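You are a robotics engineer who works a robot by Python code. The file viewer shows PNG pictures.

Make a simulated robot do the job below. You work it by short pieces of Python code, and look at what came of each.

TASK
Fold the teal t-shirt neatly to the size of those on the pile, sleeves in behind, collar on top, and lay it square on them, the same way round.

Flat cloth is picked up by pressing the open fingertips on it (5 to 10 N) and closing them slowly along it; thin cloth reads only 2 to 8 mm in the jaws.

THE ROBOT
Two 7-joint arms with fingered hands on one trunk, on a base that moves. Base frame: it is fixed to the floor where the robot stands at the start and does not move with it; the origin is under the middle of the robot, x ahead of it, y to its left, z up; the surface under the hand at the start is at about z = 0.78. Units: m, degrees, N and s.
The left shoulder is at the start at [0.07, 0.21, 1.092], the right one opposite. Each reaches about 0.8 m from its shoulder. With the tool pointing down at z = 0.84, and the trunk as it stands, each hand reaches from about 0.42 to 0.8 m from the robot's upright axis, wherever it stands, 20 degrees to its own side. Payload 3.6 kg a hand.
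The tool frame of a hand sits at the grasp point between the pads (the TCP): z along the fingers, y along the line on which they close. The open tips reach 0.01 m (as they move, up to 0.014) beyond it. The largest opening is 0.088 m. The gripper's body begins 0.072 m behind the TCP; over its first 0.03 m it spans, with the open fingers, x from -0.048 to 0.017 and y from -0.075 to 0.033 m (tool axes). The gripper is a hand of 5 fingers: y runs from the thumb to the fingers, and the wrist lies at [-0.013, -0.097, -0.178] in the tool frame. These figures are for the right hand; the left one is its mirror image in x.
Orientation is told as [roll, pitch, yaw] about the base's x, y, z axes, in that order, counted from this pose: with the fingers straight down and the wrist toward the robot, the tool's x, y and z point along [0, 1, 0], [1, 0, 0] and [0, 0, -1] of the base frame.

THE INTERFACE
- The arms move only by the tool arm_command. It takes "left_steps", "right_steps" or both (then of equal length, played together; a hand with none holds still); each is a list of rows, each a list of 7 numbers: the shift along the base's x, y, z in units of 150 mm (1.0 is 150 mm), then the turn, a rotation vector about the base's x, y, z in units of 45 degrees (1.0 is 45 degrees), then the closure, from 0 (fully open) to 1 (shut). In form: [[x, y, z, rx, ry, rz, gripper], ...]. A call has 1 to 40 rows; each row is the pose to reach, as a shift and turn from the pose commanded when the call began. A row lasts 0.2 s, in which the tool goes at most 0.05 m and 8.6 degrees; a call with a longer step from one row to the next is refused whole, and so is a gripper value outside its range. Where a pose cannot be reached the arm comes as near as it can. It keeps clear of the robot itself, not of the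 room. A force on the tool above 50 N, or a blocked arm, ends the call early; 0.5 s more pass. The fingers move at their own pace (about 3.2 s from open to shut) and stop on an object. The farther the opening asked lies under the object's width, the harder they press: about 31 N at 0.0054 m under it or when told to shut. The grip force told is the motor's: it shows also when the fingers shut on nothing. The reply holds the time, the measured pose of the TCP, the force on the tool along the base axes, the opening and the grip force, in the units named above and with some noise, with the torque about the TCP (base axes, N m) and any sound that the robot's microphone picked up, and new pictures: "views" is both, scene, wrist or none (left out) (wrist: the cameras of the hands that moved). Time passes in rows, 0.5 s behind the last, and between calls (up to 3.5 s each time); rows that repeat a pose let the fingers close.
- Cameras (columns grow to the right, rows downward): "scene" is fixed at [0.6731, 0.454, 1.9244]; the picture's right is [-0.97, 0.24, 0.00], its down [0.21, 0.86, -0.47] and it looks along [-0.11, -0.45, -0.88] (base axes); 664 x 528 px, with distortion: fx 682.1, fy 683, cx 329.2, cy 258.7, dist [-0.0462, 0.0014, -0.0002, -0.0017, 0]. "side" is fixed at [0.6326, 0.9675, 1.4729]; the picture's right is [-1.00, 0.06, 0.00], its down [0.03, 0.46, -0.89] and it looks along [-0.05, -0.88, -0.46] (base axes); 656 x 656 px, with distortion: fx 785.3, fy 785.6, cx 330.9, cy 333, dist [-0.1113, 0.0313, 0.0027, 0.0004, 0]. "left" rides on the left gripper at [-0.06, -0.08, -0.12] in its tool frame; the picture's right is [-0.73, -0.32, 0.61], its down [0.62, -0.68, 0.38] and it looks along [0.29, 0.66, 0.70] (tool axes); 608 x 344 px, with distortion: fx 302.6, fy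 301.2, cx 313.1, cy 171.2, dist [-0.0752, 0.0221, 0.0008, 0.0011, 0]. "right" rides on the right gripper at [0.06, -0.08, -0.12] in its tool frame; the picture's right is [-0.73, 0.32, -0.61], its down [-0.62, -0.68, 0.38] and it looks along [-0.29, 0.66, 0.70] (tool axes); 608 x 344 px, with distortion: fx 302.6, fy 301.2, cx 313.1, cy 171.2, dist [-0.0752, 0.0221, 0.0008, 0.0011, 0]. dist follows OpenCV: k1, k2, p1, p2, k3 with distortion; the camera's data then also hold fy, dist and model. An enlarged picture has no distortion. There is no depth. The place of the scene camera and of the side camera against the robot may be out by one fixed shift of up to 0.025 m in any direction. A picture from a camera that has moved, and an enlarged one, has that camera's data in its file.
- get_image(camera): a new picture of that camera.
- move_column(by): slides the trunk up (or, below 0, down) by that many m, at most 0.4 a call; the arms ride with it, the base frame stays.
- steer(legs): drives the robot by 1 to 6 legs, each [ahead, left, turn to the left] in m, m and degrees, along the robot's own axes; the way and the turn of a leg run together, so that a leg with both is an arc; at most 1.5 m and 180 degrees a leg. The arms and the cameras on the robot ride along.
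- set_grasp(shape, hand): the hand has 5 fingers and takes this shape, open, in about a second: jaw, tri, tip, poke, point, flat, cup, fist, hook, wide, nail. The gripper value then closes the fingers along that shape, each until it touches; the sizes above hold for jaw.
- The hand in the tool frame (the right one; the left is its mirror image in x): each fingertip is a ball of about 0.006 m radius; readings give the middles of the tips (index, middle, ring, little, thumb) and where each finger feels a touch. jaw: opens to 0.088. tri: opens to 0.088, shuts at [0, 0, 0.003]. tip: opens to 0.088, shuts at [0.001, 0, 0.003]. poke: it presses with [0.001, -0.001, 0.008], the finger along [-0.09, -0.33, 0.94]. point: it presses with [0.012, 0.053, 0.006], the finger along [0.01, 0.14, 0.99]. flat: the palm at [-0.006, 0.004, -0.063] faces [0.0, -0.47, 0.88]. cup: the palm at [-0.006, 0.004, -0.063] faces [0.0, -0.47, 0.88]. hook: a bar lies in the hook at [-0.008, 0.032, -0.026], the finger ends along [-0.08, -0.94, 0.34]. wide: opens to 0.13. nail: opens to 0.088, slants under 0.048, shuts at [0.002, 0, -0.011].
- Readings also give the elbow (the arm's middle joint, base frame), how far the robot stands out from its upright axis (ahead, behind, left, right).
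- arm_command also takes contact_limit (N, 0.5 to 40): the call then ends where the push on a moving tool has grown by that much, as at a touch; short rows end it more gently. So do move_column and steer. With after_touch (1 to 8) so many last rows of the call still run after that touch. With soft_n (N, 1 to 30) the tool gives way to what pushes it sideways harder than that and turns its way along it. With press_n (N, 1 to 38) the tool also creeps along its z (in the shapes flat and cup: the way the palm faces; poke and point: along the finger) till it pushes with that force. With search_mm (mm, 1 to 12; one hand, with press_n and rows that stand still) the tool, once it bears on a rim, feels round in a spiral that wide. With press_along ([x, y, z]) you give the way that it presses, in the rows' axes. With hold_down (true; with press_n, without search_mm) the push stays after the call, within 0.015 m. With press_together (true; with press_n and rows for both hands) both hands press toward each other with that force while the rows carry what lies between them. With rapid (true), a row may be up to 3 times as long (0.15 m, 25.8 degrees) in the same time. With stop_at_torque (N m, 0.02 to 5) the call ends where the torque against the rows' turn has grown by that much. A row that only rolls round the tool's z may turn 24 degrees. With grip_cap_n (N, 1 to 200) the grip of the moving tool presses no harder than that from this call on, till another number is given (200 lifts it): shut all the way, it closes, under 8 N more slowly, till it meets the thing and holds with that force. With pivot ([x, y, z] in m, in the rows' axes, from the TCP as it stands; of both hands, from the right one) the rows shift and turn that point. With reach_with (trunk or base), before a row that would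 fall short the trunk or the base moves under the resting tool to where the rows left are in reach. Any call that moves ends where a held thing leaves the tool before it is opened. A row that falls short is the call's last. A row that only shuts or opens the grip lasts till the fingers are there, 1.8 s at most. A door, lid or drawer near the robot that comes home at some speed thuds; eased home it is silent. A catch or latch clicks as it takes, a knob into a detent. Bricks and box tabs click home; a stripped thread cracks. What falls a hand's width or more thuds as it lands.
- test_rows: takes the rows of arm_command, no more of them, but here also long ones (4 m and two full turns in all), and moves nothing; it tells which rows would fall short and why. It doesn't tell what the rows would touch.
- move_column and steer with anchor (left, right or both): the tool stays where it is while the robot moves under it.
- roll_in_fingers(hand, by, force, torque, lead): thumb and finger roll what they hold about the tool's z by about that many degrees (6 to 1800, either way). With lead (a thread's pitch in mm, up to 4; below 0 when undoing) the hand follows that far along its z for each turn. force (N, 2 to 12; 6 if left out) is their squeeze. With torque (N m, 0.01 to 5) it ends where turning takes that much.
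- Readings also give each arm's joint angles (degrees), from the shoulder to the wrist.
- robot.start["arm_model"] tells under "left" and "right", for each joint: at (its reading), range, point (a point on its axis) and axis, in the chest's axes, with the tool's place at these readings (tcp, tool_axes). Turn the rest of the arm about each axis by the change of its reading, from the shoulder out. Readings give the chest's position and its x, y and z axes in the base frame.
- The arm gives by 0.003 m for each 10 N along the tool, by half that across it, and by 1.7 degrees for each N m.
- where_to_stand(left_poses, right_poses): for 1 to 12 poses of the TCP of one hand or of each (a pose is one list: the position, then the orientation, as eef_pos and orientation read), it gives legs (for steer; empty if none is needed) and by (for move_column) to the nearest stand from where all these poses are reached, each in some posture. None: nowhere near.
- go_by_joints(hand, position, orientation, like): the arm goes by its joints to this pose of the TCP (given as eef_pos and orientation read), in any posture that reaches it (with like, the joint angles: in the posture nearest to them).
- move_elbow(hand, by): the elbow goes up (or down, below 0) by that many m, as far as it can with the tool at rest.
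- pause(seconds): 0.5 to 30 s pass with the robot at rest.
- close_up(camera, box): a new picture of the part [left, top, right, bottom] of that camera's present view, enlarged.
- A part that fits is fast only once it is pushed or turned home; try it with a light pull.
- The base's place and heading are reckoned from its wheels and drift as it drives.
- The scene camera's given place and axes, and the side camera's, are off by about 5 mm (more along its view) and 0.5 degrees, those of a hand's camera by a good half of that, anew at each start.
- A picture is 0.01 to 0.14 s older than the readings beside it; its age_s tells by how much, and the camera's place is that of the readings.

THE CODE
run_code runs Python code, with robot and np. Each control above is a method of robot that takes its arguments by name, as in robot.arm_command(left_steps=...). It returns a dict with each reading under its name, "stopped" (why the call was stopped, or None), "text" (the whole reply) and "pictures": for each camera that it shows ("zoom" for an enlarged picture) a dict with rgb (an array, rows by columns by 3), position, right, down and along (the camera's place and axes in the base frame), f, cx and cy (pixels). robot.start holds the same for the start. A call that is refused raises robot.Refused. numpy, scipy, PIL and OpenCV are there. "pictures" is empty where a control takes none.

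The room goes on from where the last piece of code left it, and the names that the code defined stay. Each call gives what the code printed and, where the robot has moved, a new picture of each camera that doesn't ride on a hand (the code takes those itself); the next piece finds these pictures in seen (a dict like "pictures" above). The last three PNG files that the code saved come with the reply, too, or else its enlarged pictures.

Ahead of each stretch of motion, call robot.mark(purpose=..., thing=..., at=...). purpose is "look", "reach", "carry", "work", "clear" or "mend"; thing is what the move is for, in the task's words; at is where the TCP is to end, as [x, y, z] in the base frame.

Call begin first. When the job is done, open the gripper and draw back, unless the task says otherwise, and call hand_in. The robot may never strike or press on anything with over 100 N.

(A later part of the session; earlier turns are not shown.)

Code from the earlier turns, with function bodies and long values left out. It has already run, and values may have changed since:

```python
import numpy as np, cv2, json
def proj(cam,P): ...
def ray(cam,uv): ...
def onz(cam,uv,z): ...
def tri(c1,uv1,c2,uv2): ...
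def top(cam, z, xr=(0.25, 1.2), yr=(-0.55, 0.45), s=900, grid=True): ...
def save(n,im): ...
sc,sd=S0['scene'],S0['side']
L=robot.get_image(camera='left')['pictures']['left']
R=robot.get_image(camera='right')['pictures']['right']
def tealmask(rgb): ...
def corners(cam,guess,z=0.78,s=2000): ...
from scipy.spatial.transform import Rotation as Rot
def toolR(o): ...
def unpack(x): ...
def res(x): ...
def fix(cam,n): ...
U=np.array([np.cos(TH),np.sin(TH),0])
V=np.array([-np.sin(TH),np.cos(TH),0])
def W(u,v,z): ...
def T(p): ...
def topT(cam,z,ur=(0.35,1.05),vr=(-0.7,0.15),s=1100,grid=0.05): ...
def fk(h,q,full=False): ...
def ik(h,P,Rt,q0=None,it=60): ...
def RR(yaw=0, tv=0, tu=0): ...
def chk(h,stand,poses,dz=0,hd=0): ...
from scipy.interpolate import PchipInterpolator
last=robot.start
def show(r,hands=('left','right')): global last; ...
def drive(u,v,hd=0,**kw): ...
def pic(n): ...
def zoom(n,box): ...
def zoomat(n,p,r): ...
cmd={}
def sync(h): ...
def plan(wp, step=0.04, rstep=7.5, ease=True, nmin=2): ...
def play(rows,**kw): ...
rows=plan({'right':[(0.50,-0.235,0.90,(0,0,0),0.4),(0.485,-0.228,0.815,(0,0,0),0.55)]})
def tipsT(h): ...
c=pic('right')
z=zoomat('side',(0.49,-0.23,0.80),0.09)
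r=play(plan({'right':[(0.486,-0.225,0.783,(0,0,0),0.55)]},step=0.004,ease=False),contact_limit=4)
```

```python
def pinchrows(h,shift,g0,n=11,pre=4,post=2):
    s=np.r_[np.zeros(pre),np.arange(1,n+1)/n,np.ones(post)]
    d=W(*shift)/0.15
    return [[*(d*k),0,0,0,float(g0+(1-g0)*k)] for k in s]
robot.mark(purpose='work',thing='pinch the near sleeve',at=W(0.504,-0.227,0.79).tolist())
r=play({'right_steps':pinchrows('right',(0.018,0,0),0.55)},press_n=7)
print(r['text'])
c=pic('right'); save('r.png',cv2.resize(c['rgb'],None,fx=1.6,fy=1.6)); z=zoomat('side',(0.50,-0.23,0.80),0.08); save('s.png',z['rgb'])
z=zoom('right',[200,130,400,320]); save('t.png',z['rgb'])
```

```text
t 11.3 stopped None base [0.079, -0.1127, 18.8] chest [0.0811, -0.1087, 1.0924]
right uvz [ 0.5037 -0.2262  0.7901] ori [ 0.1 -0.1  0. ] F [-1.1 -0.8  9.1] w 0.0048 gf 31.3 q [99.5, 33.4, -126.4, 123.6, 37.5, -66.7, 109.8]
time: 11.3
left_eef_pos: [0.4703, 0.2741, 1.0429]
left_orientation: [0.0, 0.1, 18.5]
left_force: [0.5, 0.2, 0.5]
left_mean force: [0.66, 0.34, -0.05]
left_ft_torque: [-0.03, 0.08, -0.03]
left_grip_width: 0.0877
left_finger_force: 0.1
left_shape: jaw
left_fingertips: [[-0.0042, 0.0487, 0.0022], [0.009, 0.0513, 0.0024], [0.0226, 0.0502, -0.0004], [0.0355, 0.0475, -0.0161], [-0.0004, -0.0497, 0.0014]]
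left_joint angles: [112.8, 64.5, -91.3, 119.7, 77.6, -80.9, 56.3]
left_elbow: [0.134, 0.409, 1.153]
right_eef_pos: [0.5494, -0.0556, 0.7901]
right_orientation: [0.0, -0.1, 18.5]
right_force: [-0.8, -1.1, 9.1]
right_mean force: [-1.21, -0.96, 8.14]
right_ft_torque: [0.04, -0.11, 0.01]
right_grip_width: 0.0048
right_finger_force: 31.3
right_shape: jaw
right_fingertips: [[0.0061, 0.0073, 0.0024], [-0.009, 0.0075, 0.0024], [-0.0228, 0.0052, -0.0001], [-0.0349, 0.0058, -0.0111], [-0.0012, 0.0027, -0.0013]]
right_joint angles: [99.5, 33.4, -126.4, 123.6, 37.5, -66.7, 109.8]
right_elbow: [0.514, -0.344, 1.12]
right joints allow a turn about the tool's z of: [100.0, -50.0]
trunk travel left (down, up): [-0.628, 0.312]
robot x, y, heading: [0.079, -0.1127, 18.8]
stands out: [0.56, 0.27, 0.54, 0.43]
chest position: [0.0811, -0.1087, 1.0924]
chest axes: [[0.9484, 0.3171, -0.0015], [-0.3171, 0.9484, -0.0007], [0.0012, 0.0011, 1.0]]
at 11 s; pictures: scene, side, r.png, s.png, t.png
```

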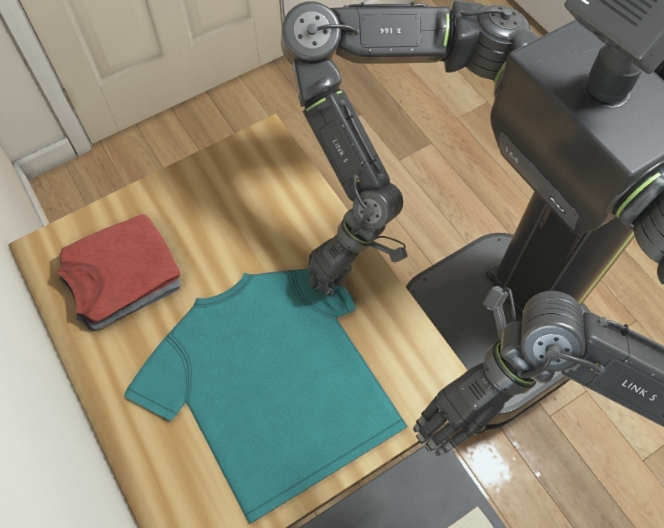

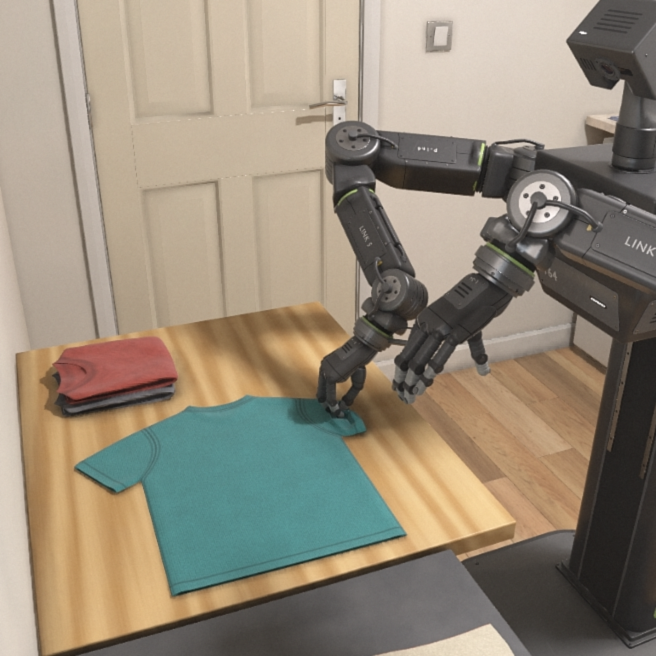

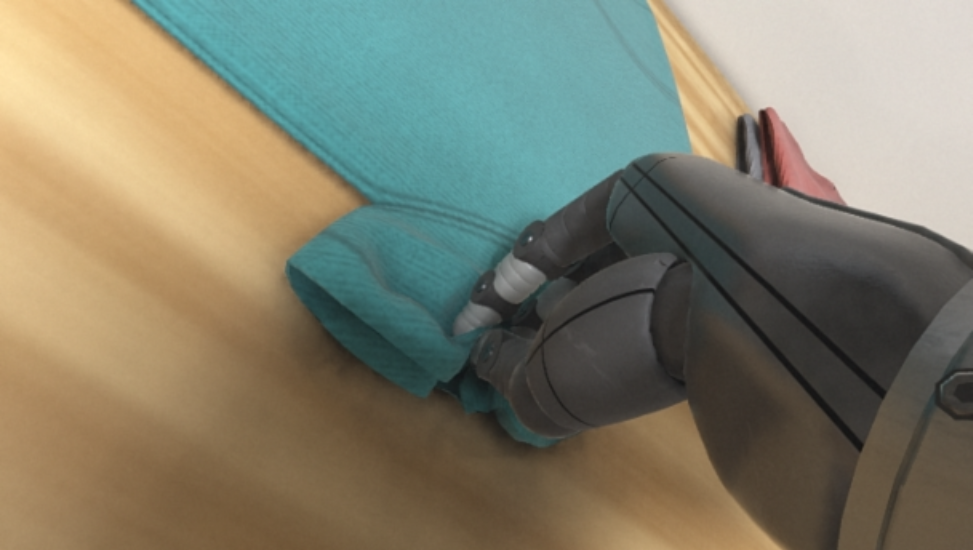

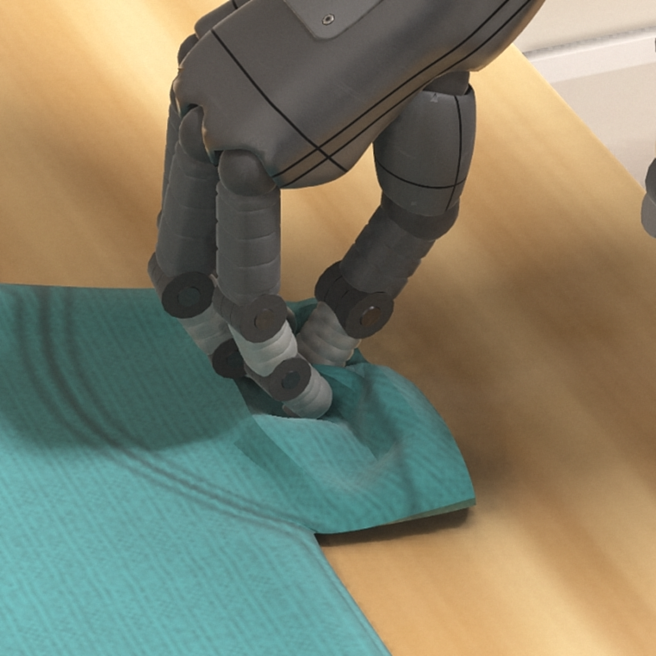

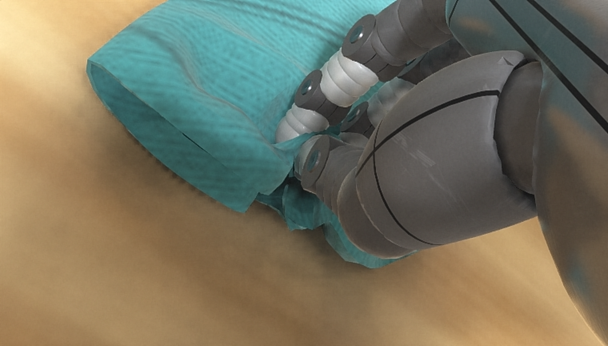

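```python
def outline(cam,z=0.784):
    c=corners(cam,None,z); return np.c_[c@U[:2],c@V[:2]].round(3).tolist()
def look(ur=(0.42,0.96),vr=(-0.38,0.10),z=0.785,s=1500):
    a=zoom('scene',[90,215,440,528]); b=zoom('side',[40,340,440,640])
    save('top.png',np.hstack([topT(a,z,ur,vr,s,0.02*2.5),topT(b,z,ur,vr,s,0.05)])); return a,b
a,b=look(); print(outline(a)); print(outline(b))
```

```text
[[0.913, -0.247], [0.915, -0.239], [0.868, -0.162], [0.831, -0.174], [0.834, 0.052], [0.534, 0.058], [0.527, -0.172], [0.489, -0.169], [0.483, -0.211], [0.492, -0.23], [0.472, -0.24], [0.495, -0.236], [0.501, -0.243], [0.469, -0.26], [0.447, -0.263], [0.444, -0.271], [0.454, -0.278], [0.464, -0.277], [0.472, -0.264], [0.512, -0.25], [0.521, -0.268], [0.513, -0.277], [0.518, -0.284], [0.61, -0.327], [0.624, -0.339], [0.652, -0.329], [0.679, -0.326], [0.701, -0.329], [0.726, -0.342], [0.748, -0.327], [0.857, -0.281]]
[[0.913, -0.247], [0.911, -0.234], [0.867, -0.164], [0.831, -0.175], [0.835, 0.05], [0.535, 0.056], [0.529, -0.169], [0.525, -0.173], [0.488, -0.174], [0.481, -0.203], [0.481, -0.225], [0.488, -0.241], [0.499, -0.246], [0.503, -0.233], [0.505, -0.242], [0.515, -0.236], [0.508, -0.25], [0.514, -0.287], [0.507, -0.292], [0.501, -0.313], [0.511, -0.308], [0.514, -0.29], [0.521, -0.284], [0.61, -0.327], [0.628, -0.34], [0.652, -0.329], [0.675, -0.326], [0.703, -0.33], [0.724, -0.342], [0.746, -0.327], [0.852, -0.283]]
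at 11 s; pictures: top.png
```

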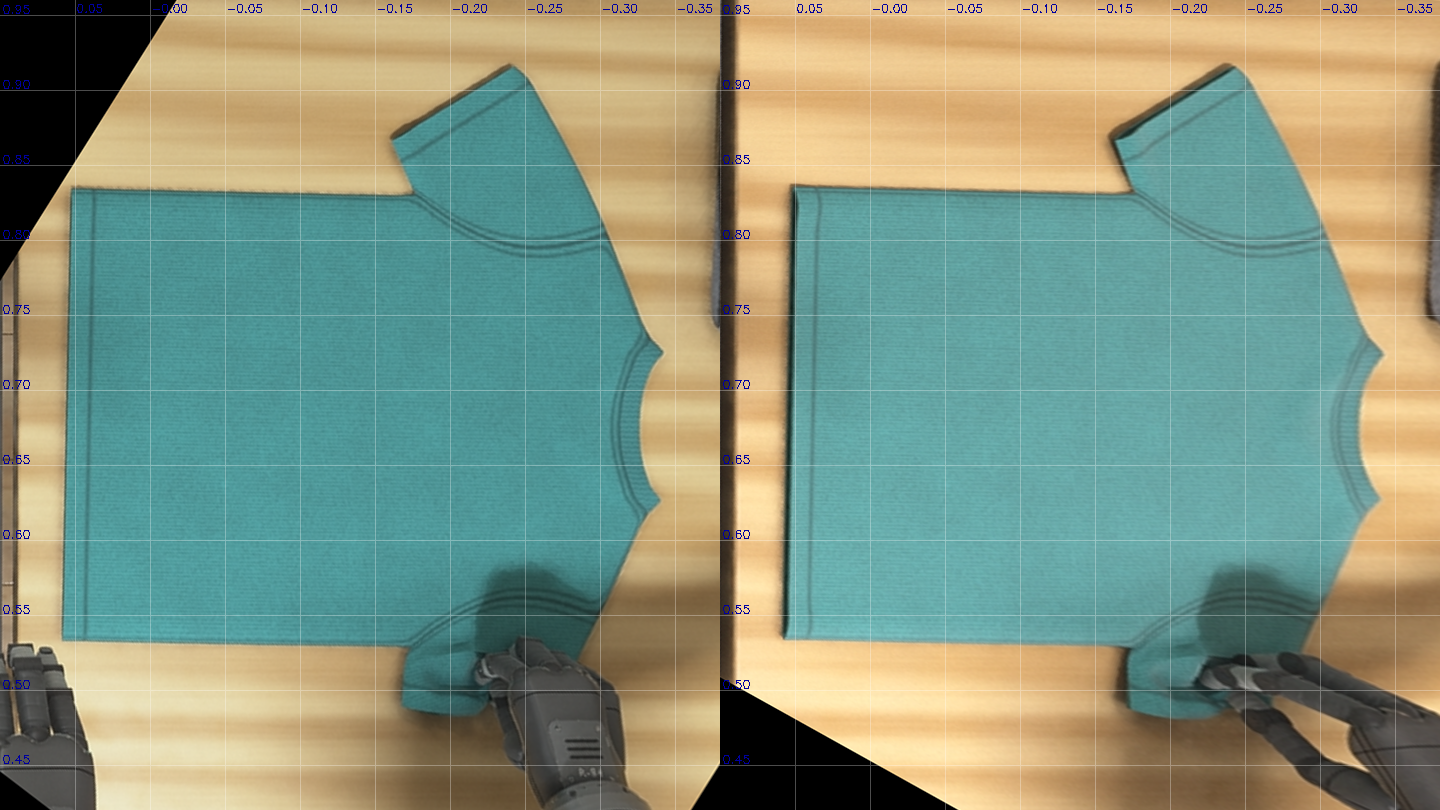

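```python
robot.mark(purpose='reach',thing='near hem corner of the teal t-shirt',at=W(0.55,0.0315,0.79).tolist())
rows=plan({'left':[(0.546,0.045,0.89,(-50,0,0),0.5),(0.550,0.0315,0.804,(-65,0,0),0.645)]},step=0.03)
t=robot.test_rows(**rows)['text']; print(t)
if t.startswith('every row'):
    r=play(rows); print(tipsT('left').round(4)); print(r['right_force'],T(r['right_eef_pos']))
    c=pic('left'); save('r.png',cv2.resize(c['rgb'],None,fx=1.6,fy=1.6)); z=zoomat('side',(0.55,0.03,0.79),0.06); save('s.png',z['rgb'])
    save('t.png',topT(c,0.784,(0.48,0.66),(-0.08,0.10),3000,0.02))
```

```text
every row is in reach
left fingertips at the last pose, as now bent (base frame): [[0.542, 0.164, 0.803], [0.552, 0.173, 0.802], [0.563, 0.182, 0.805], [0.571, 0.193, 0.821], [0.477, 0.239, 0.804]]
t 14.3 stopped None base [0.079, -0.1127, 18.8] chest [0.0813, -0.1089, 1.0922]
left uvz [0.5494 0.0314 0.8039] ori [-64.8   0.   -0.1] F [-1.4 -0.1  1.2] w 0.0299 gf 0.1 q [84.2, 54.2, -102.2, 101.3, 98.8, -39.3, -25.5]
[[0.5539 0.0094 0.8002]
 [0.5668 0.0151 0.8007]
 [0.5798 0.0207 0.8042]
 [0.5927 0.0254 0.8138]
 [0.5406 0.0517 0.8007]]
[-0.5, -1.5, 9.9] [ 0.50373194 -0.22655947  0.7905    ]
at 15 s; pictures: scene, side, r.png, s.png, t.png
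```

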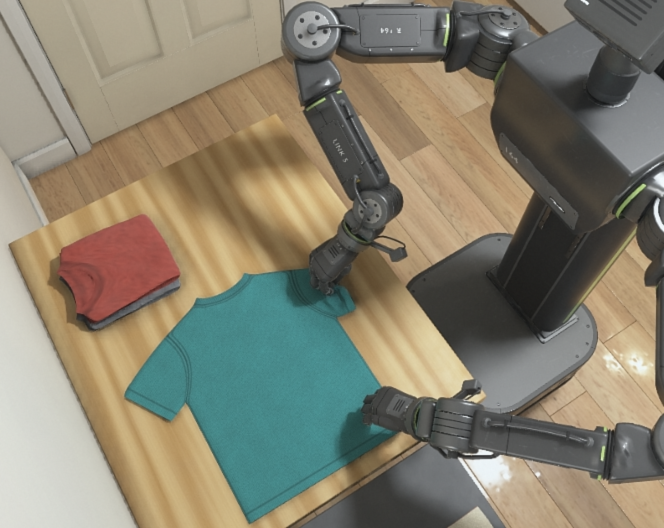

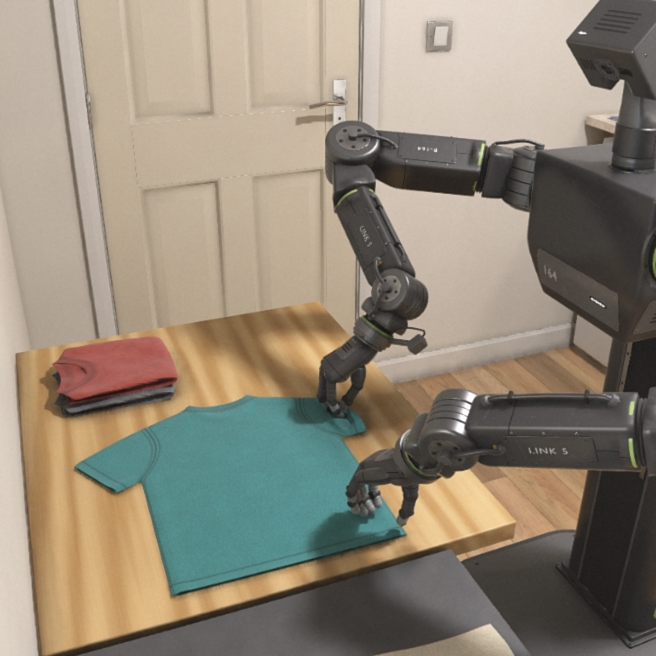

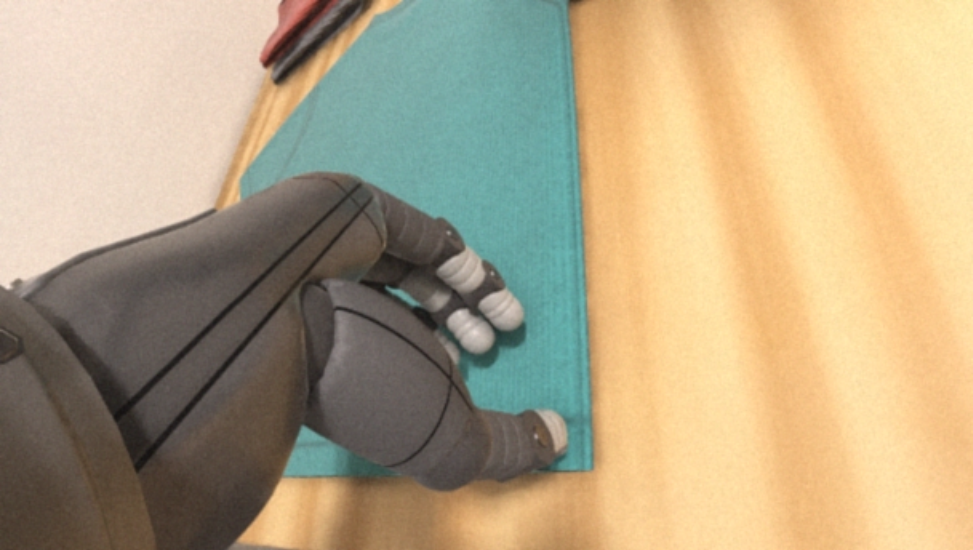

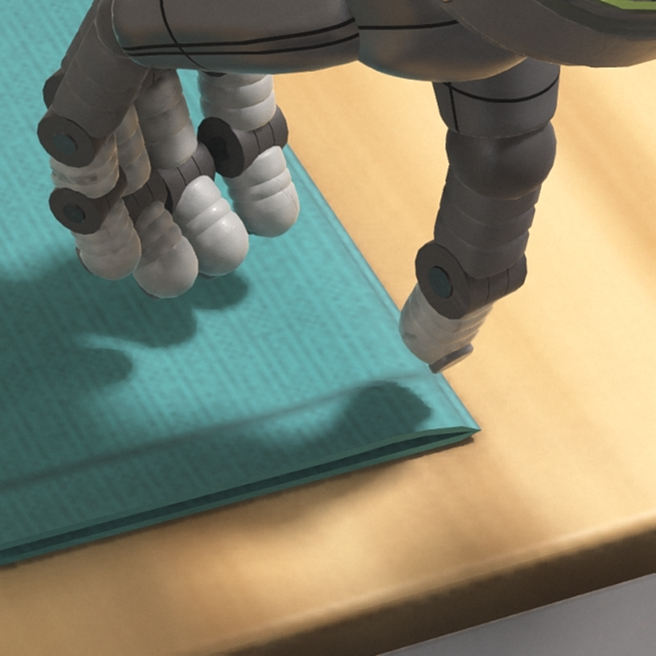

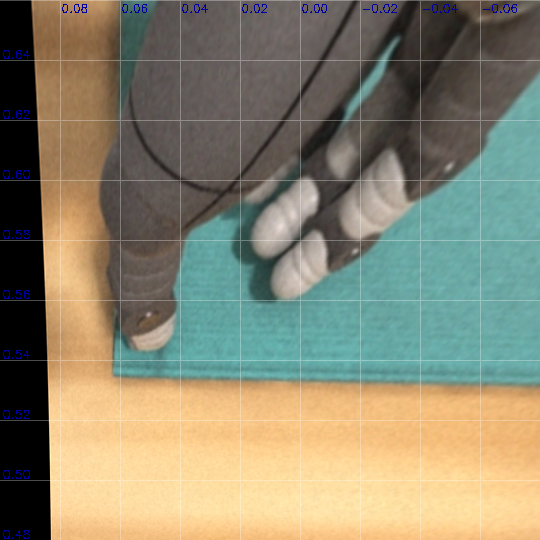

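```python
def pinchrows(h,shift,g0,n=9,pre=4,post=2,lead=1):
    k=np.arange(1,pre+n+post+1)
    sg=np.clip((k-pre)/n,0,1); ss=np.clip((k-pre+lead)/n,0,1)
    d=W(*shift)/0.15
    return [[*(d*a),0,0,0,float(g0+(1-g0)*b)] for a,b in zip(ss,sg)]
r=play(plan({'left':[(0.549,0.0345,0.7925,(-65,0,0),0.645)]},step=0.006))
robot.mark(purpose='work',thing='pinch the near hem corner',at=W(0.555,0.022,0.79).tolist())
ty=np.array([np.cos(np.radians(-65)),np.sin(np.radians(-65)),0])
r=play({'left_steps':pinchrows('left',ty*0.0135,0.645)},press_n=7)
print(r['left_fingertips'])
c=pic('left'); save('r.png',cv2.resize(c['rgb'],None,fx=1.6,fy=1.6)); z=zoomat('side',(0.56,0.03,0.79),0.06); save('s.png',z['rgb'])
a,b=look(); print(outline(a))
```

```text
t 15.7 stopped None base [0.079, -0.1127, 18.8] chest [0.0813, -0.1089, 1.0922]
left uvz [0.5486 0.0345 0.7933] ori [-64.7   0.1  -0.2] F [-1.1 -1.   1.6] w 0.0299 gf 0.0 q [82.8, 54.3, -102.3, 100.7, 98.7, -38.3, -26.6]
t 19.3 stopped None base [0.079, -0.1127, 18.8] chest [0.0807, -0.1092, 1.0922]
left uvz [0.5545 0.0218 0.791 ] ori [-64.8   0.   -0.1] F [-2.  -0.1  5.6] w 0.0037 gf 30.7 q [82.4, 51.9, -102.1, 99.1, 97.8, -38.0, -25.2]
[[-0.0056, 0.0089, 0.0033], [0.0093, 0.005, 0.001], [0.0231, 0.004, 0.0003], [0.0362, 0.0057, -0.0094], [-0.001, 0.0088, -0.0055]]
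[[0.819, 0.058], [0.616, 0.055], [0.564, 0.048], [0.577, 0.031], [0.588, 0.032], [0.596, 0.018], [0.585, 0.01], [0.585, -0.001], [0.575, 0.004], [0.567, -0.014], [0.553, -0.016], [0.54, -0.026], [0.53, -0.024], [0.528, -0.167], [0.488, -0.169], [0.483, -0.214], [0.492, -0.232], [0.468, -0.243], [0.495, -0.237], [0.502, -0.247], [0.443, -0.266], [0.445, -0.272], [0.455, -0.279], [0.475, -0.278], [0.479, -0.273], [0.477, -0.264], [0.506, -0.253], [0.521, -0.269], [0.517, -0.283], [0.61, -0.326], [0.625, -0.338], [0.652, -0.327], [0.699, -0.326], [0.726, -0.339], [0.748, -0.324], [0.851, -0.279], [0.907, -0.246], [0.914, -0.235], [0.865, -0.157], [0.828, -0.168]]
at 20 s; pictures: scene, side, r.png, s.png, top.png
```

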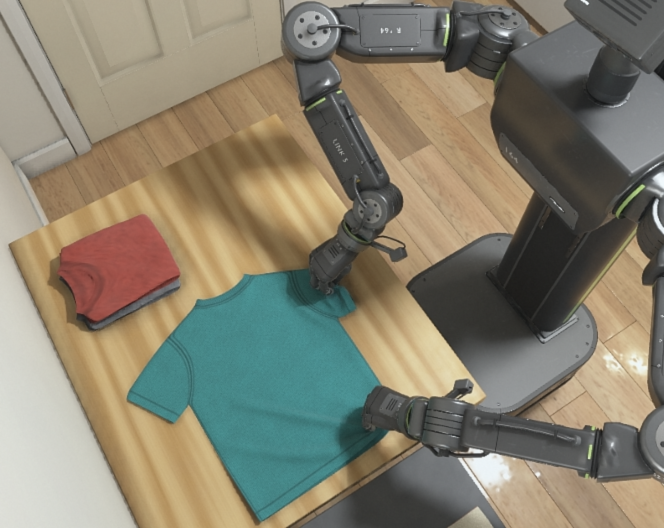

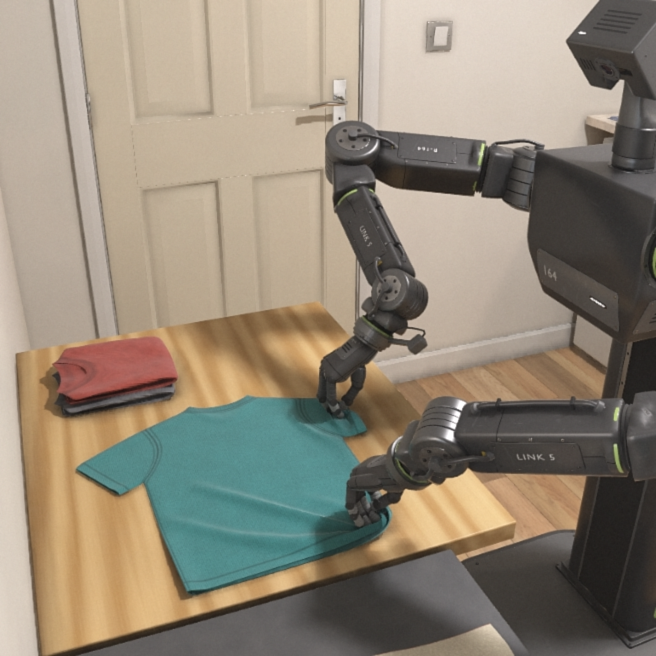

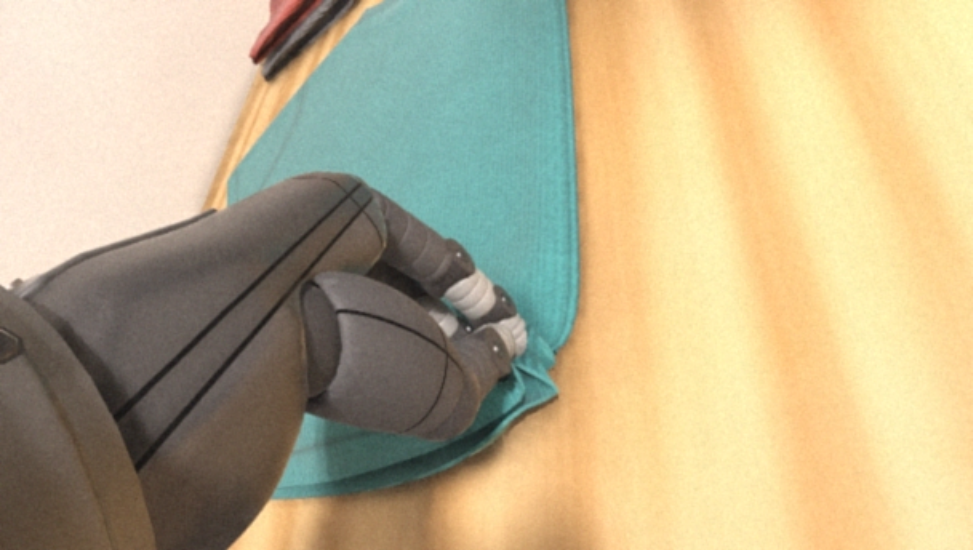

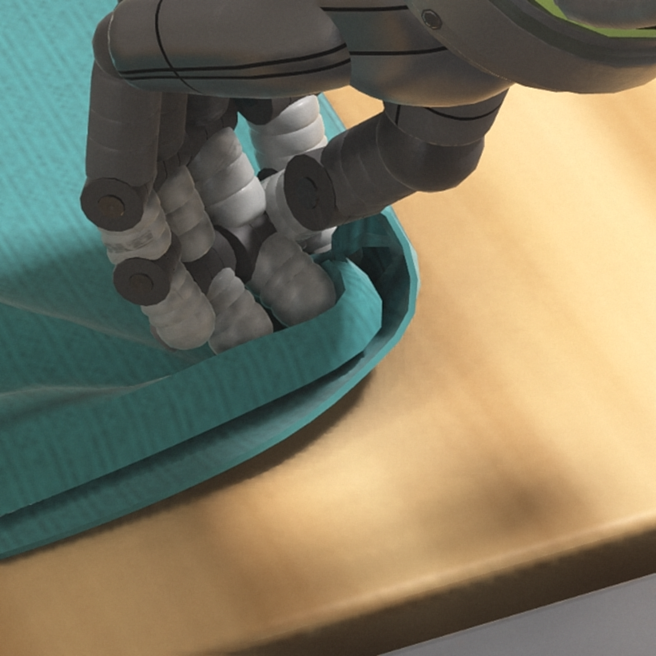

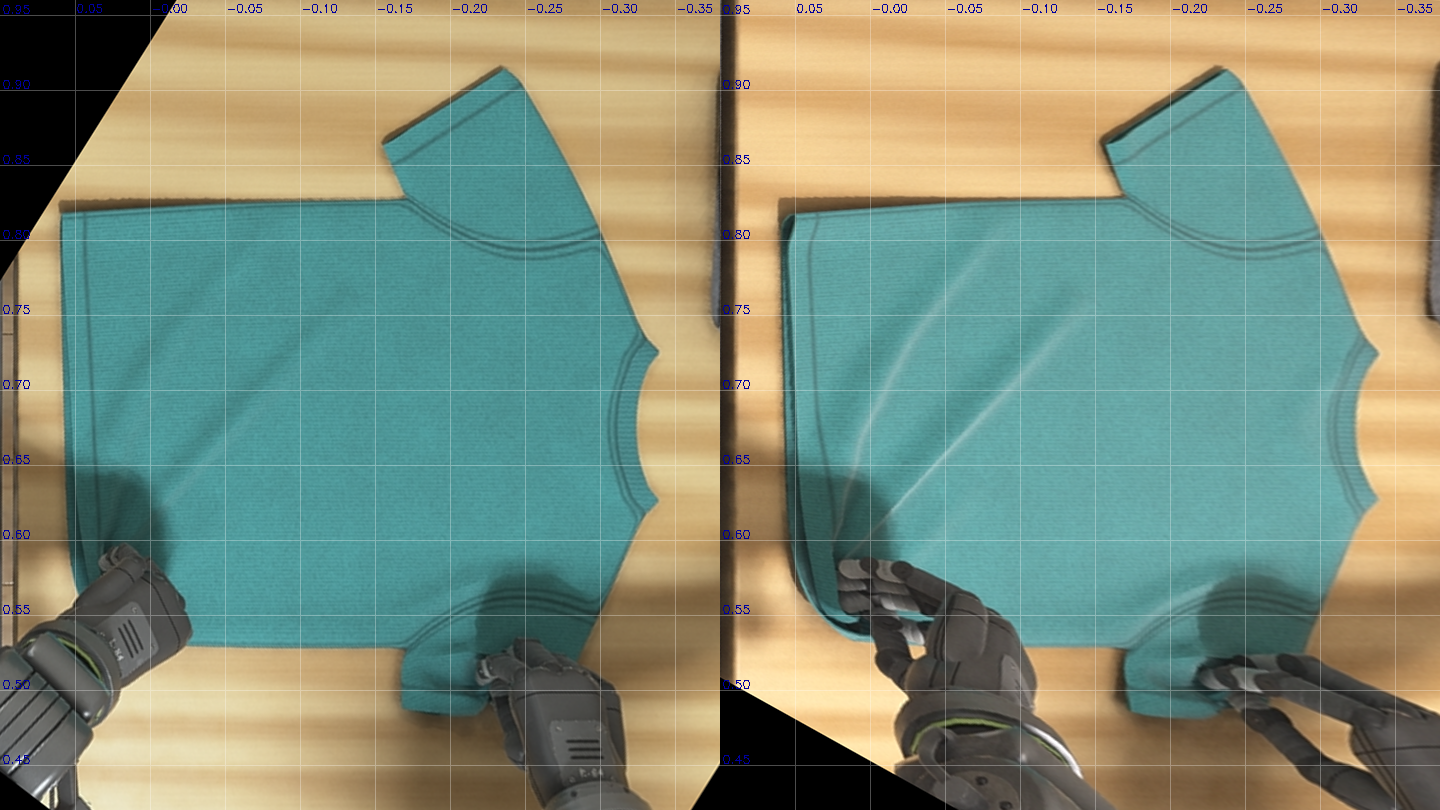

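```python
print(last['text'])
z=zoom('left',[255,160,375,270]); z=zoomat('side',(0.555,0.015,0.795),0.03); z=zoomat('scene',(0.555,0.015,0.795),0.07)
```

```text
time: 19.3
left_eef_pos: [0.5192, 0.1958, 0.791]
left_orientation: [-0.1, -0.1, -46.4]
left_force: [-1.9, -0.7, 5.6]
left_mean force: [-1.46, -0.01, 6.77]
left_ft_torque: [0.13, -0.13, 0.04]
left_grip_width: 0.0037
left_finger_force: 30.7
left_shape: jaw
left_fingertips: [[-0.0056, 0.0089, 0.0033], [0.0093, 0.005, 0.001], [0.0231, 0.004, 0.0003], [0.0362, 0.0057, -0.0094], [-0.001, 0.0088, -0.0055]]
left_joint angles: [82.4, 51.9, -102.1, 99.1, 97.8, -38.0, -25.2]
left_elbow: [0.207, 0.39, 1.058]
right_eef_pos: [0.5494, -0.056, 0.7905]
right_orientation: [0.0, -0.2, 18.5]
right_force: [-0.2, -0.6, 9.4]
right_mean force: [-0.46, -1.35, 9.9]
right_ft_torque: [-0.07, -0.08, -0.03]
right_grip_width: 0.0031
right_finger_force: 31.3
right_shape: jaw
right_fingertips: [[0.007, 0.0071, 0.0033], [-0.0088, 0.0077, 0.002], [-0.0221, 0.0033, -0.0002], [-0.035, 0.0047, -0.0104], [-0.0012, 0.0027, -0.0013]]
right_joint angles: [99.5, 33.4, -126.4, 123.6, 37.6, -66.7, 109.8]
right_elbow: [0.514, -0.344, 1.12]
left joints allow a turn about the tool's z of: [80.0, -170.0]
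trunk travel left (down, up): [-0.628, 0.312]
robot x, y, heading: [0.079, -0.1127, 18.8]
stands out: [0.57, 0.27, 0.5, 0.43]
chest position: [0.0807, -0.1092, 1.0922]
chest axes: [[0.9484, 0.3172, -0.001], [-0.3172, 0.9484, -0.0004], [0.0008, 0.0007, 1.0]]
at 20 s; pictures: 048_zoom.png, 049_zoom.png, 050_zoom.png
```

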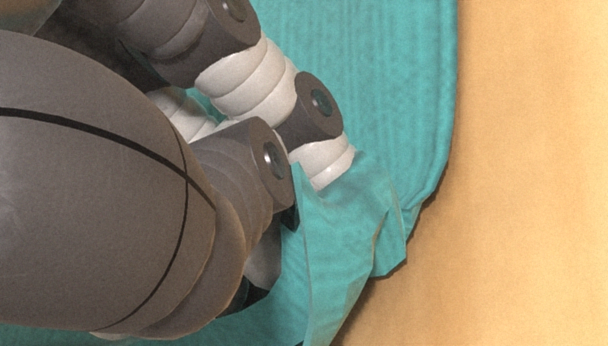

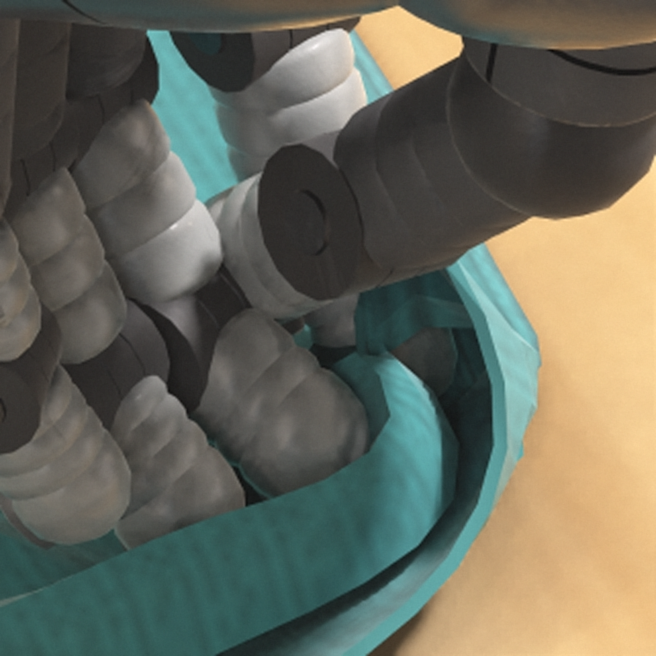

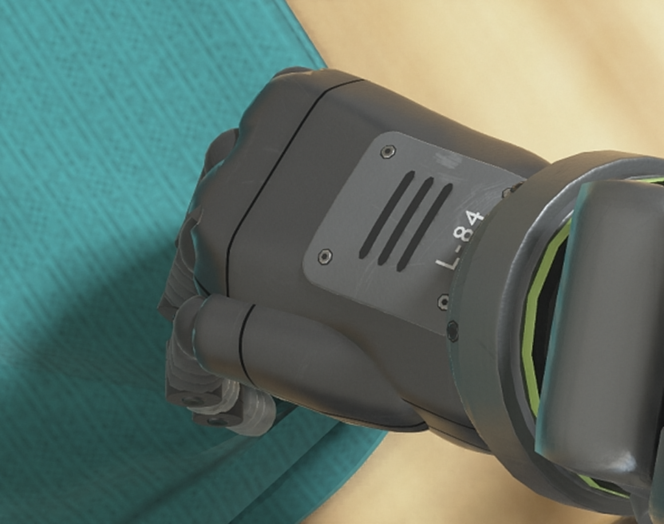

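```python
robot.mark(purpose='work',thing='fold the near side and sleeve over the back',at=W(0.68,-0.227,0.805).tolist())
rows=plan({'right':[(0.515,-0.227,0.825,(0,0,0),1),(0.565,-0.227,0.86,(0,5,0),1)],
           'left':[(0.558,0.024,0.812,(-65,0,0),1),(0.585,0.026,0.832,(-68,3,0),1)]},step=0.012)
r=play(rows)
c=pic('left'); d=pic('right'); save('r.png',np.vstack([c['rgb'],d['rgb']])); z=zoom('side',[200,330,460,590]); save('s.png',z['rgb'])
a,b=look()
```

```text
t 23.1 stopped None base [0.079, -0.1127, 18.8] chest [0.083, -0.1084, 1.0919]
right uvz [ 0.5652 -0.2275  0.8561] ori [-0.1  5.2  0. ] F [ 0.1  0.5 -0.2] w 0.0024 gf 31.0 q [108.1, 33.0, -121.2, 111.2, 61.8, -60.0, 89.4]
left uvz [0.585  0.0262 0.8294] ori [-68.3   2.7  -0.1] F [-1.3 -1.1  1. ] w 0.0 gf 30.7 q [84.1, 48.3, -96.2, 89.8, 108.7, -49.1, -35.7]
  off right [ 0.0002 -0.0005 -0.0039]
at 23 s; pictures: scene, side, r.png, s.png, top.png
```

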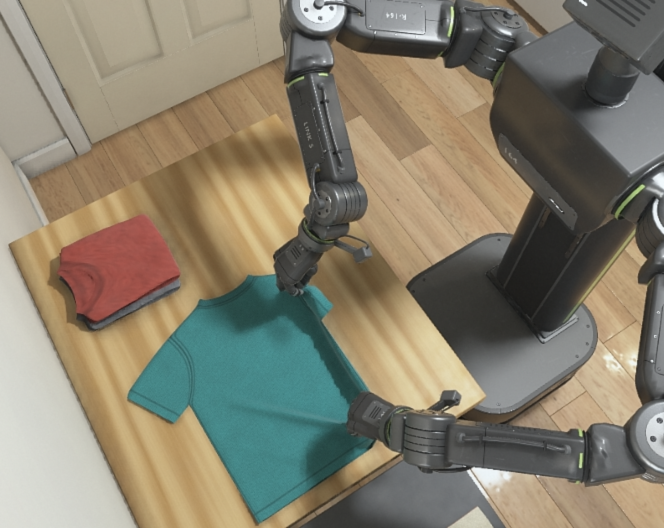

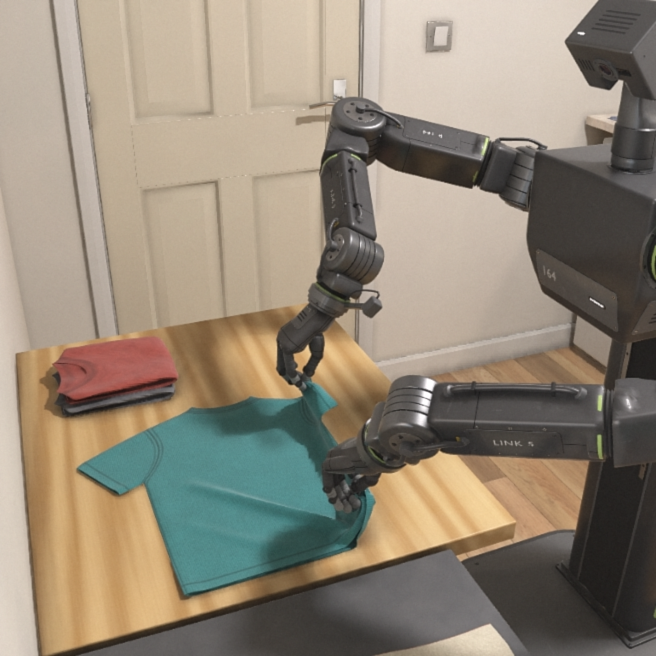

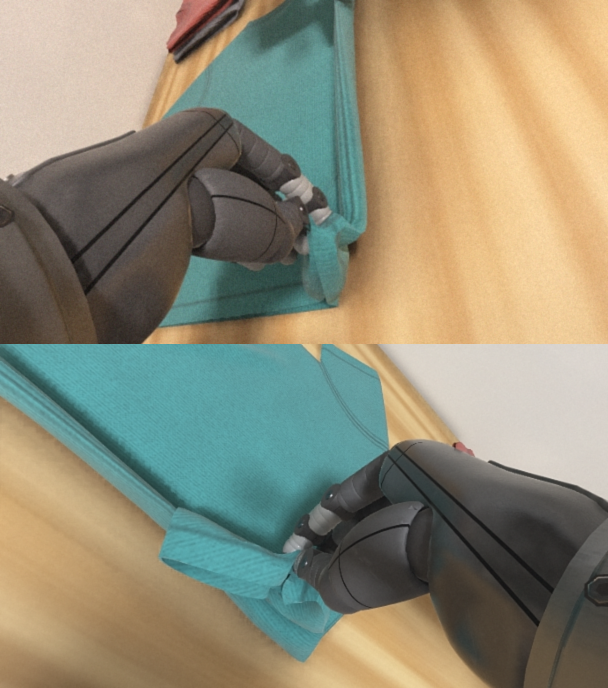

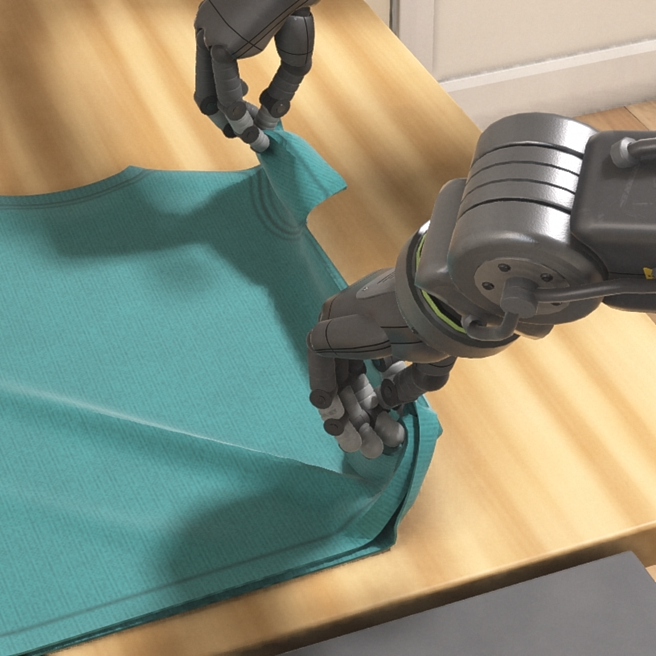

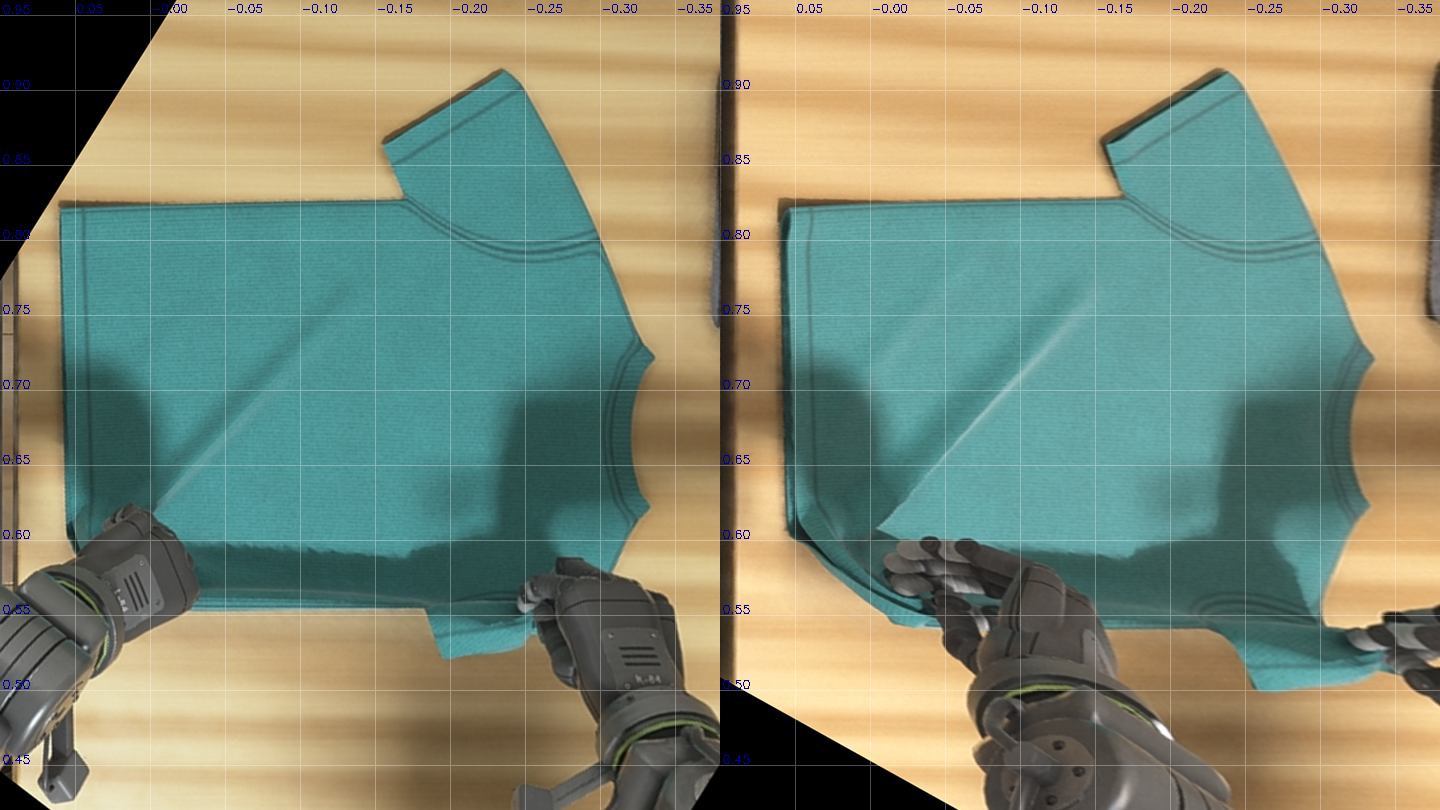

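```python
sync('left');sync('right')
rows=plan({'right':[(0.62,-0.227,0.858,(0,12,0),1),(0.675,-0.227,0.818,(0,22,0),1)],
           'left':[(0.612,0.026,0.829,(-70,6,0),1),(0.643,0.026,0.812,(-72,12,0),1)]},step=0.012)
t=robot.test_rows(**rows)['text']; print(t[:300])
if t.startswith('every row'):
    r=play(rows)
    c=pic('left'); d=pic('right'); save('r.png',np.vstack([c['rgb'],d['rgb']])); z=zoom('side',[160,350,420,610]); save('s.png',z['rgb'])
    a,b=look()
```

```text
every row is in reach
left fingertips at the last pose, as now bent (base frame): [[0.598, 0.224, 0.814], [0.609, 0.234, 0.811], [0.62, 0.24, 0.808], [0.633, 0.246, 0.815], [0.613, 0.215, 0.819]]
right fingertips at the last pose, as now bent (base frame): [[0.716, 0.005, 0.812], [0.721, -0.009, 0.8
t 26.6 stopped None base [0.079, -0.1127, 18.8] chest [0.0837, -0.1082, 1.0924]
right uvz [ 0.6746 -0.2269  0.8177] ori [-0.  21.8  0.3] F [-0.4  0.7  0.5] w 0.002 gf 31.1 q [94.2, 16.0, -114.8, 59.1, 95.2, -60.5, 44.2]
left uvz [0.643  0.0257 0.8122] ori [-71.9  12.2   0.3] F [-1.8 -0.3  1.5] w 0.0 gf 31.0 q [80.9, 30.4, -92.8, 54.3, 121.6, -66.7, -54.0]
at 27 s; pictures: scene, side, r.png, s.png, top.png
```

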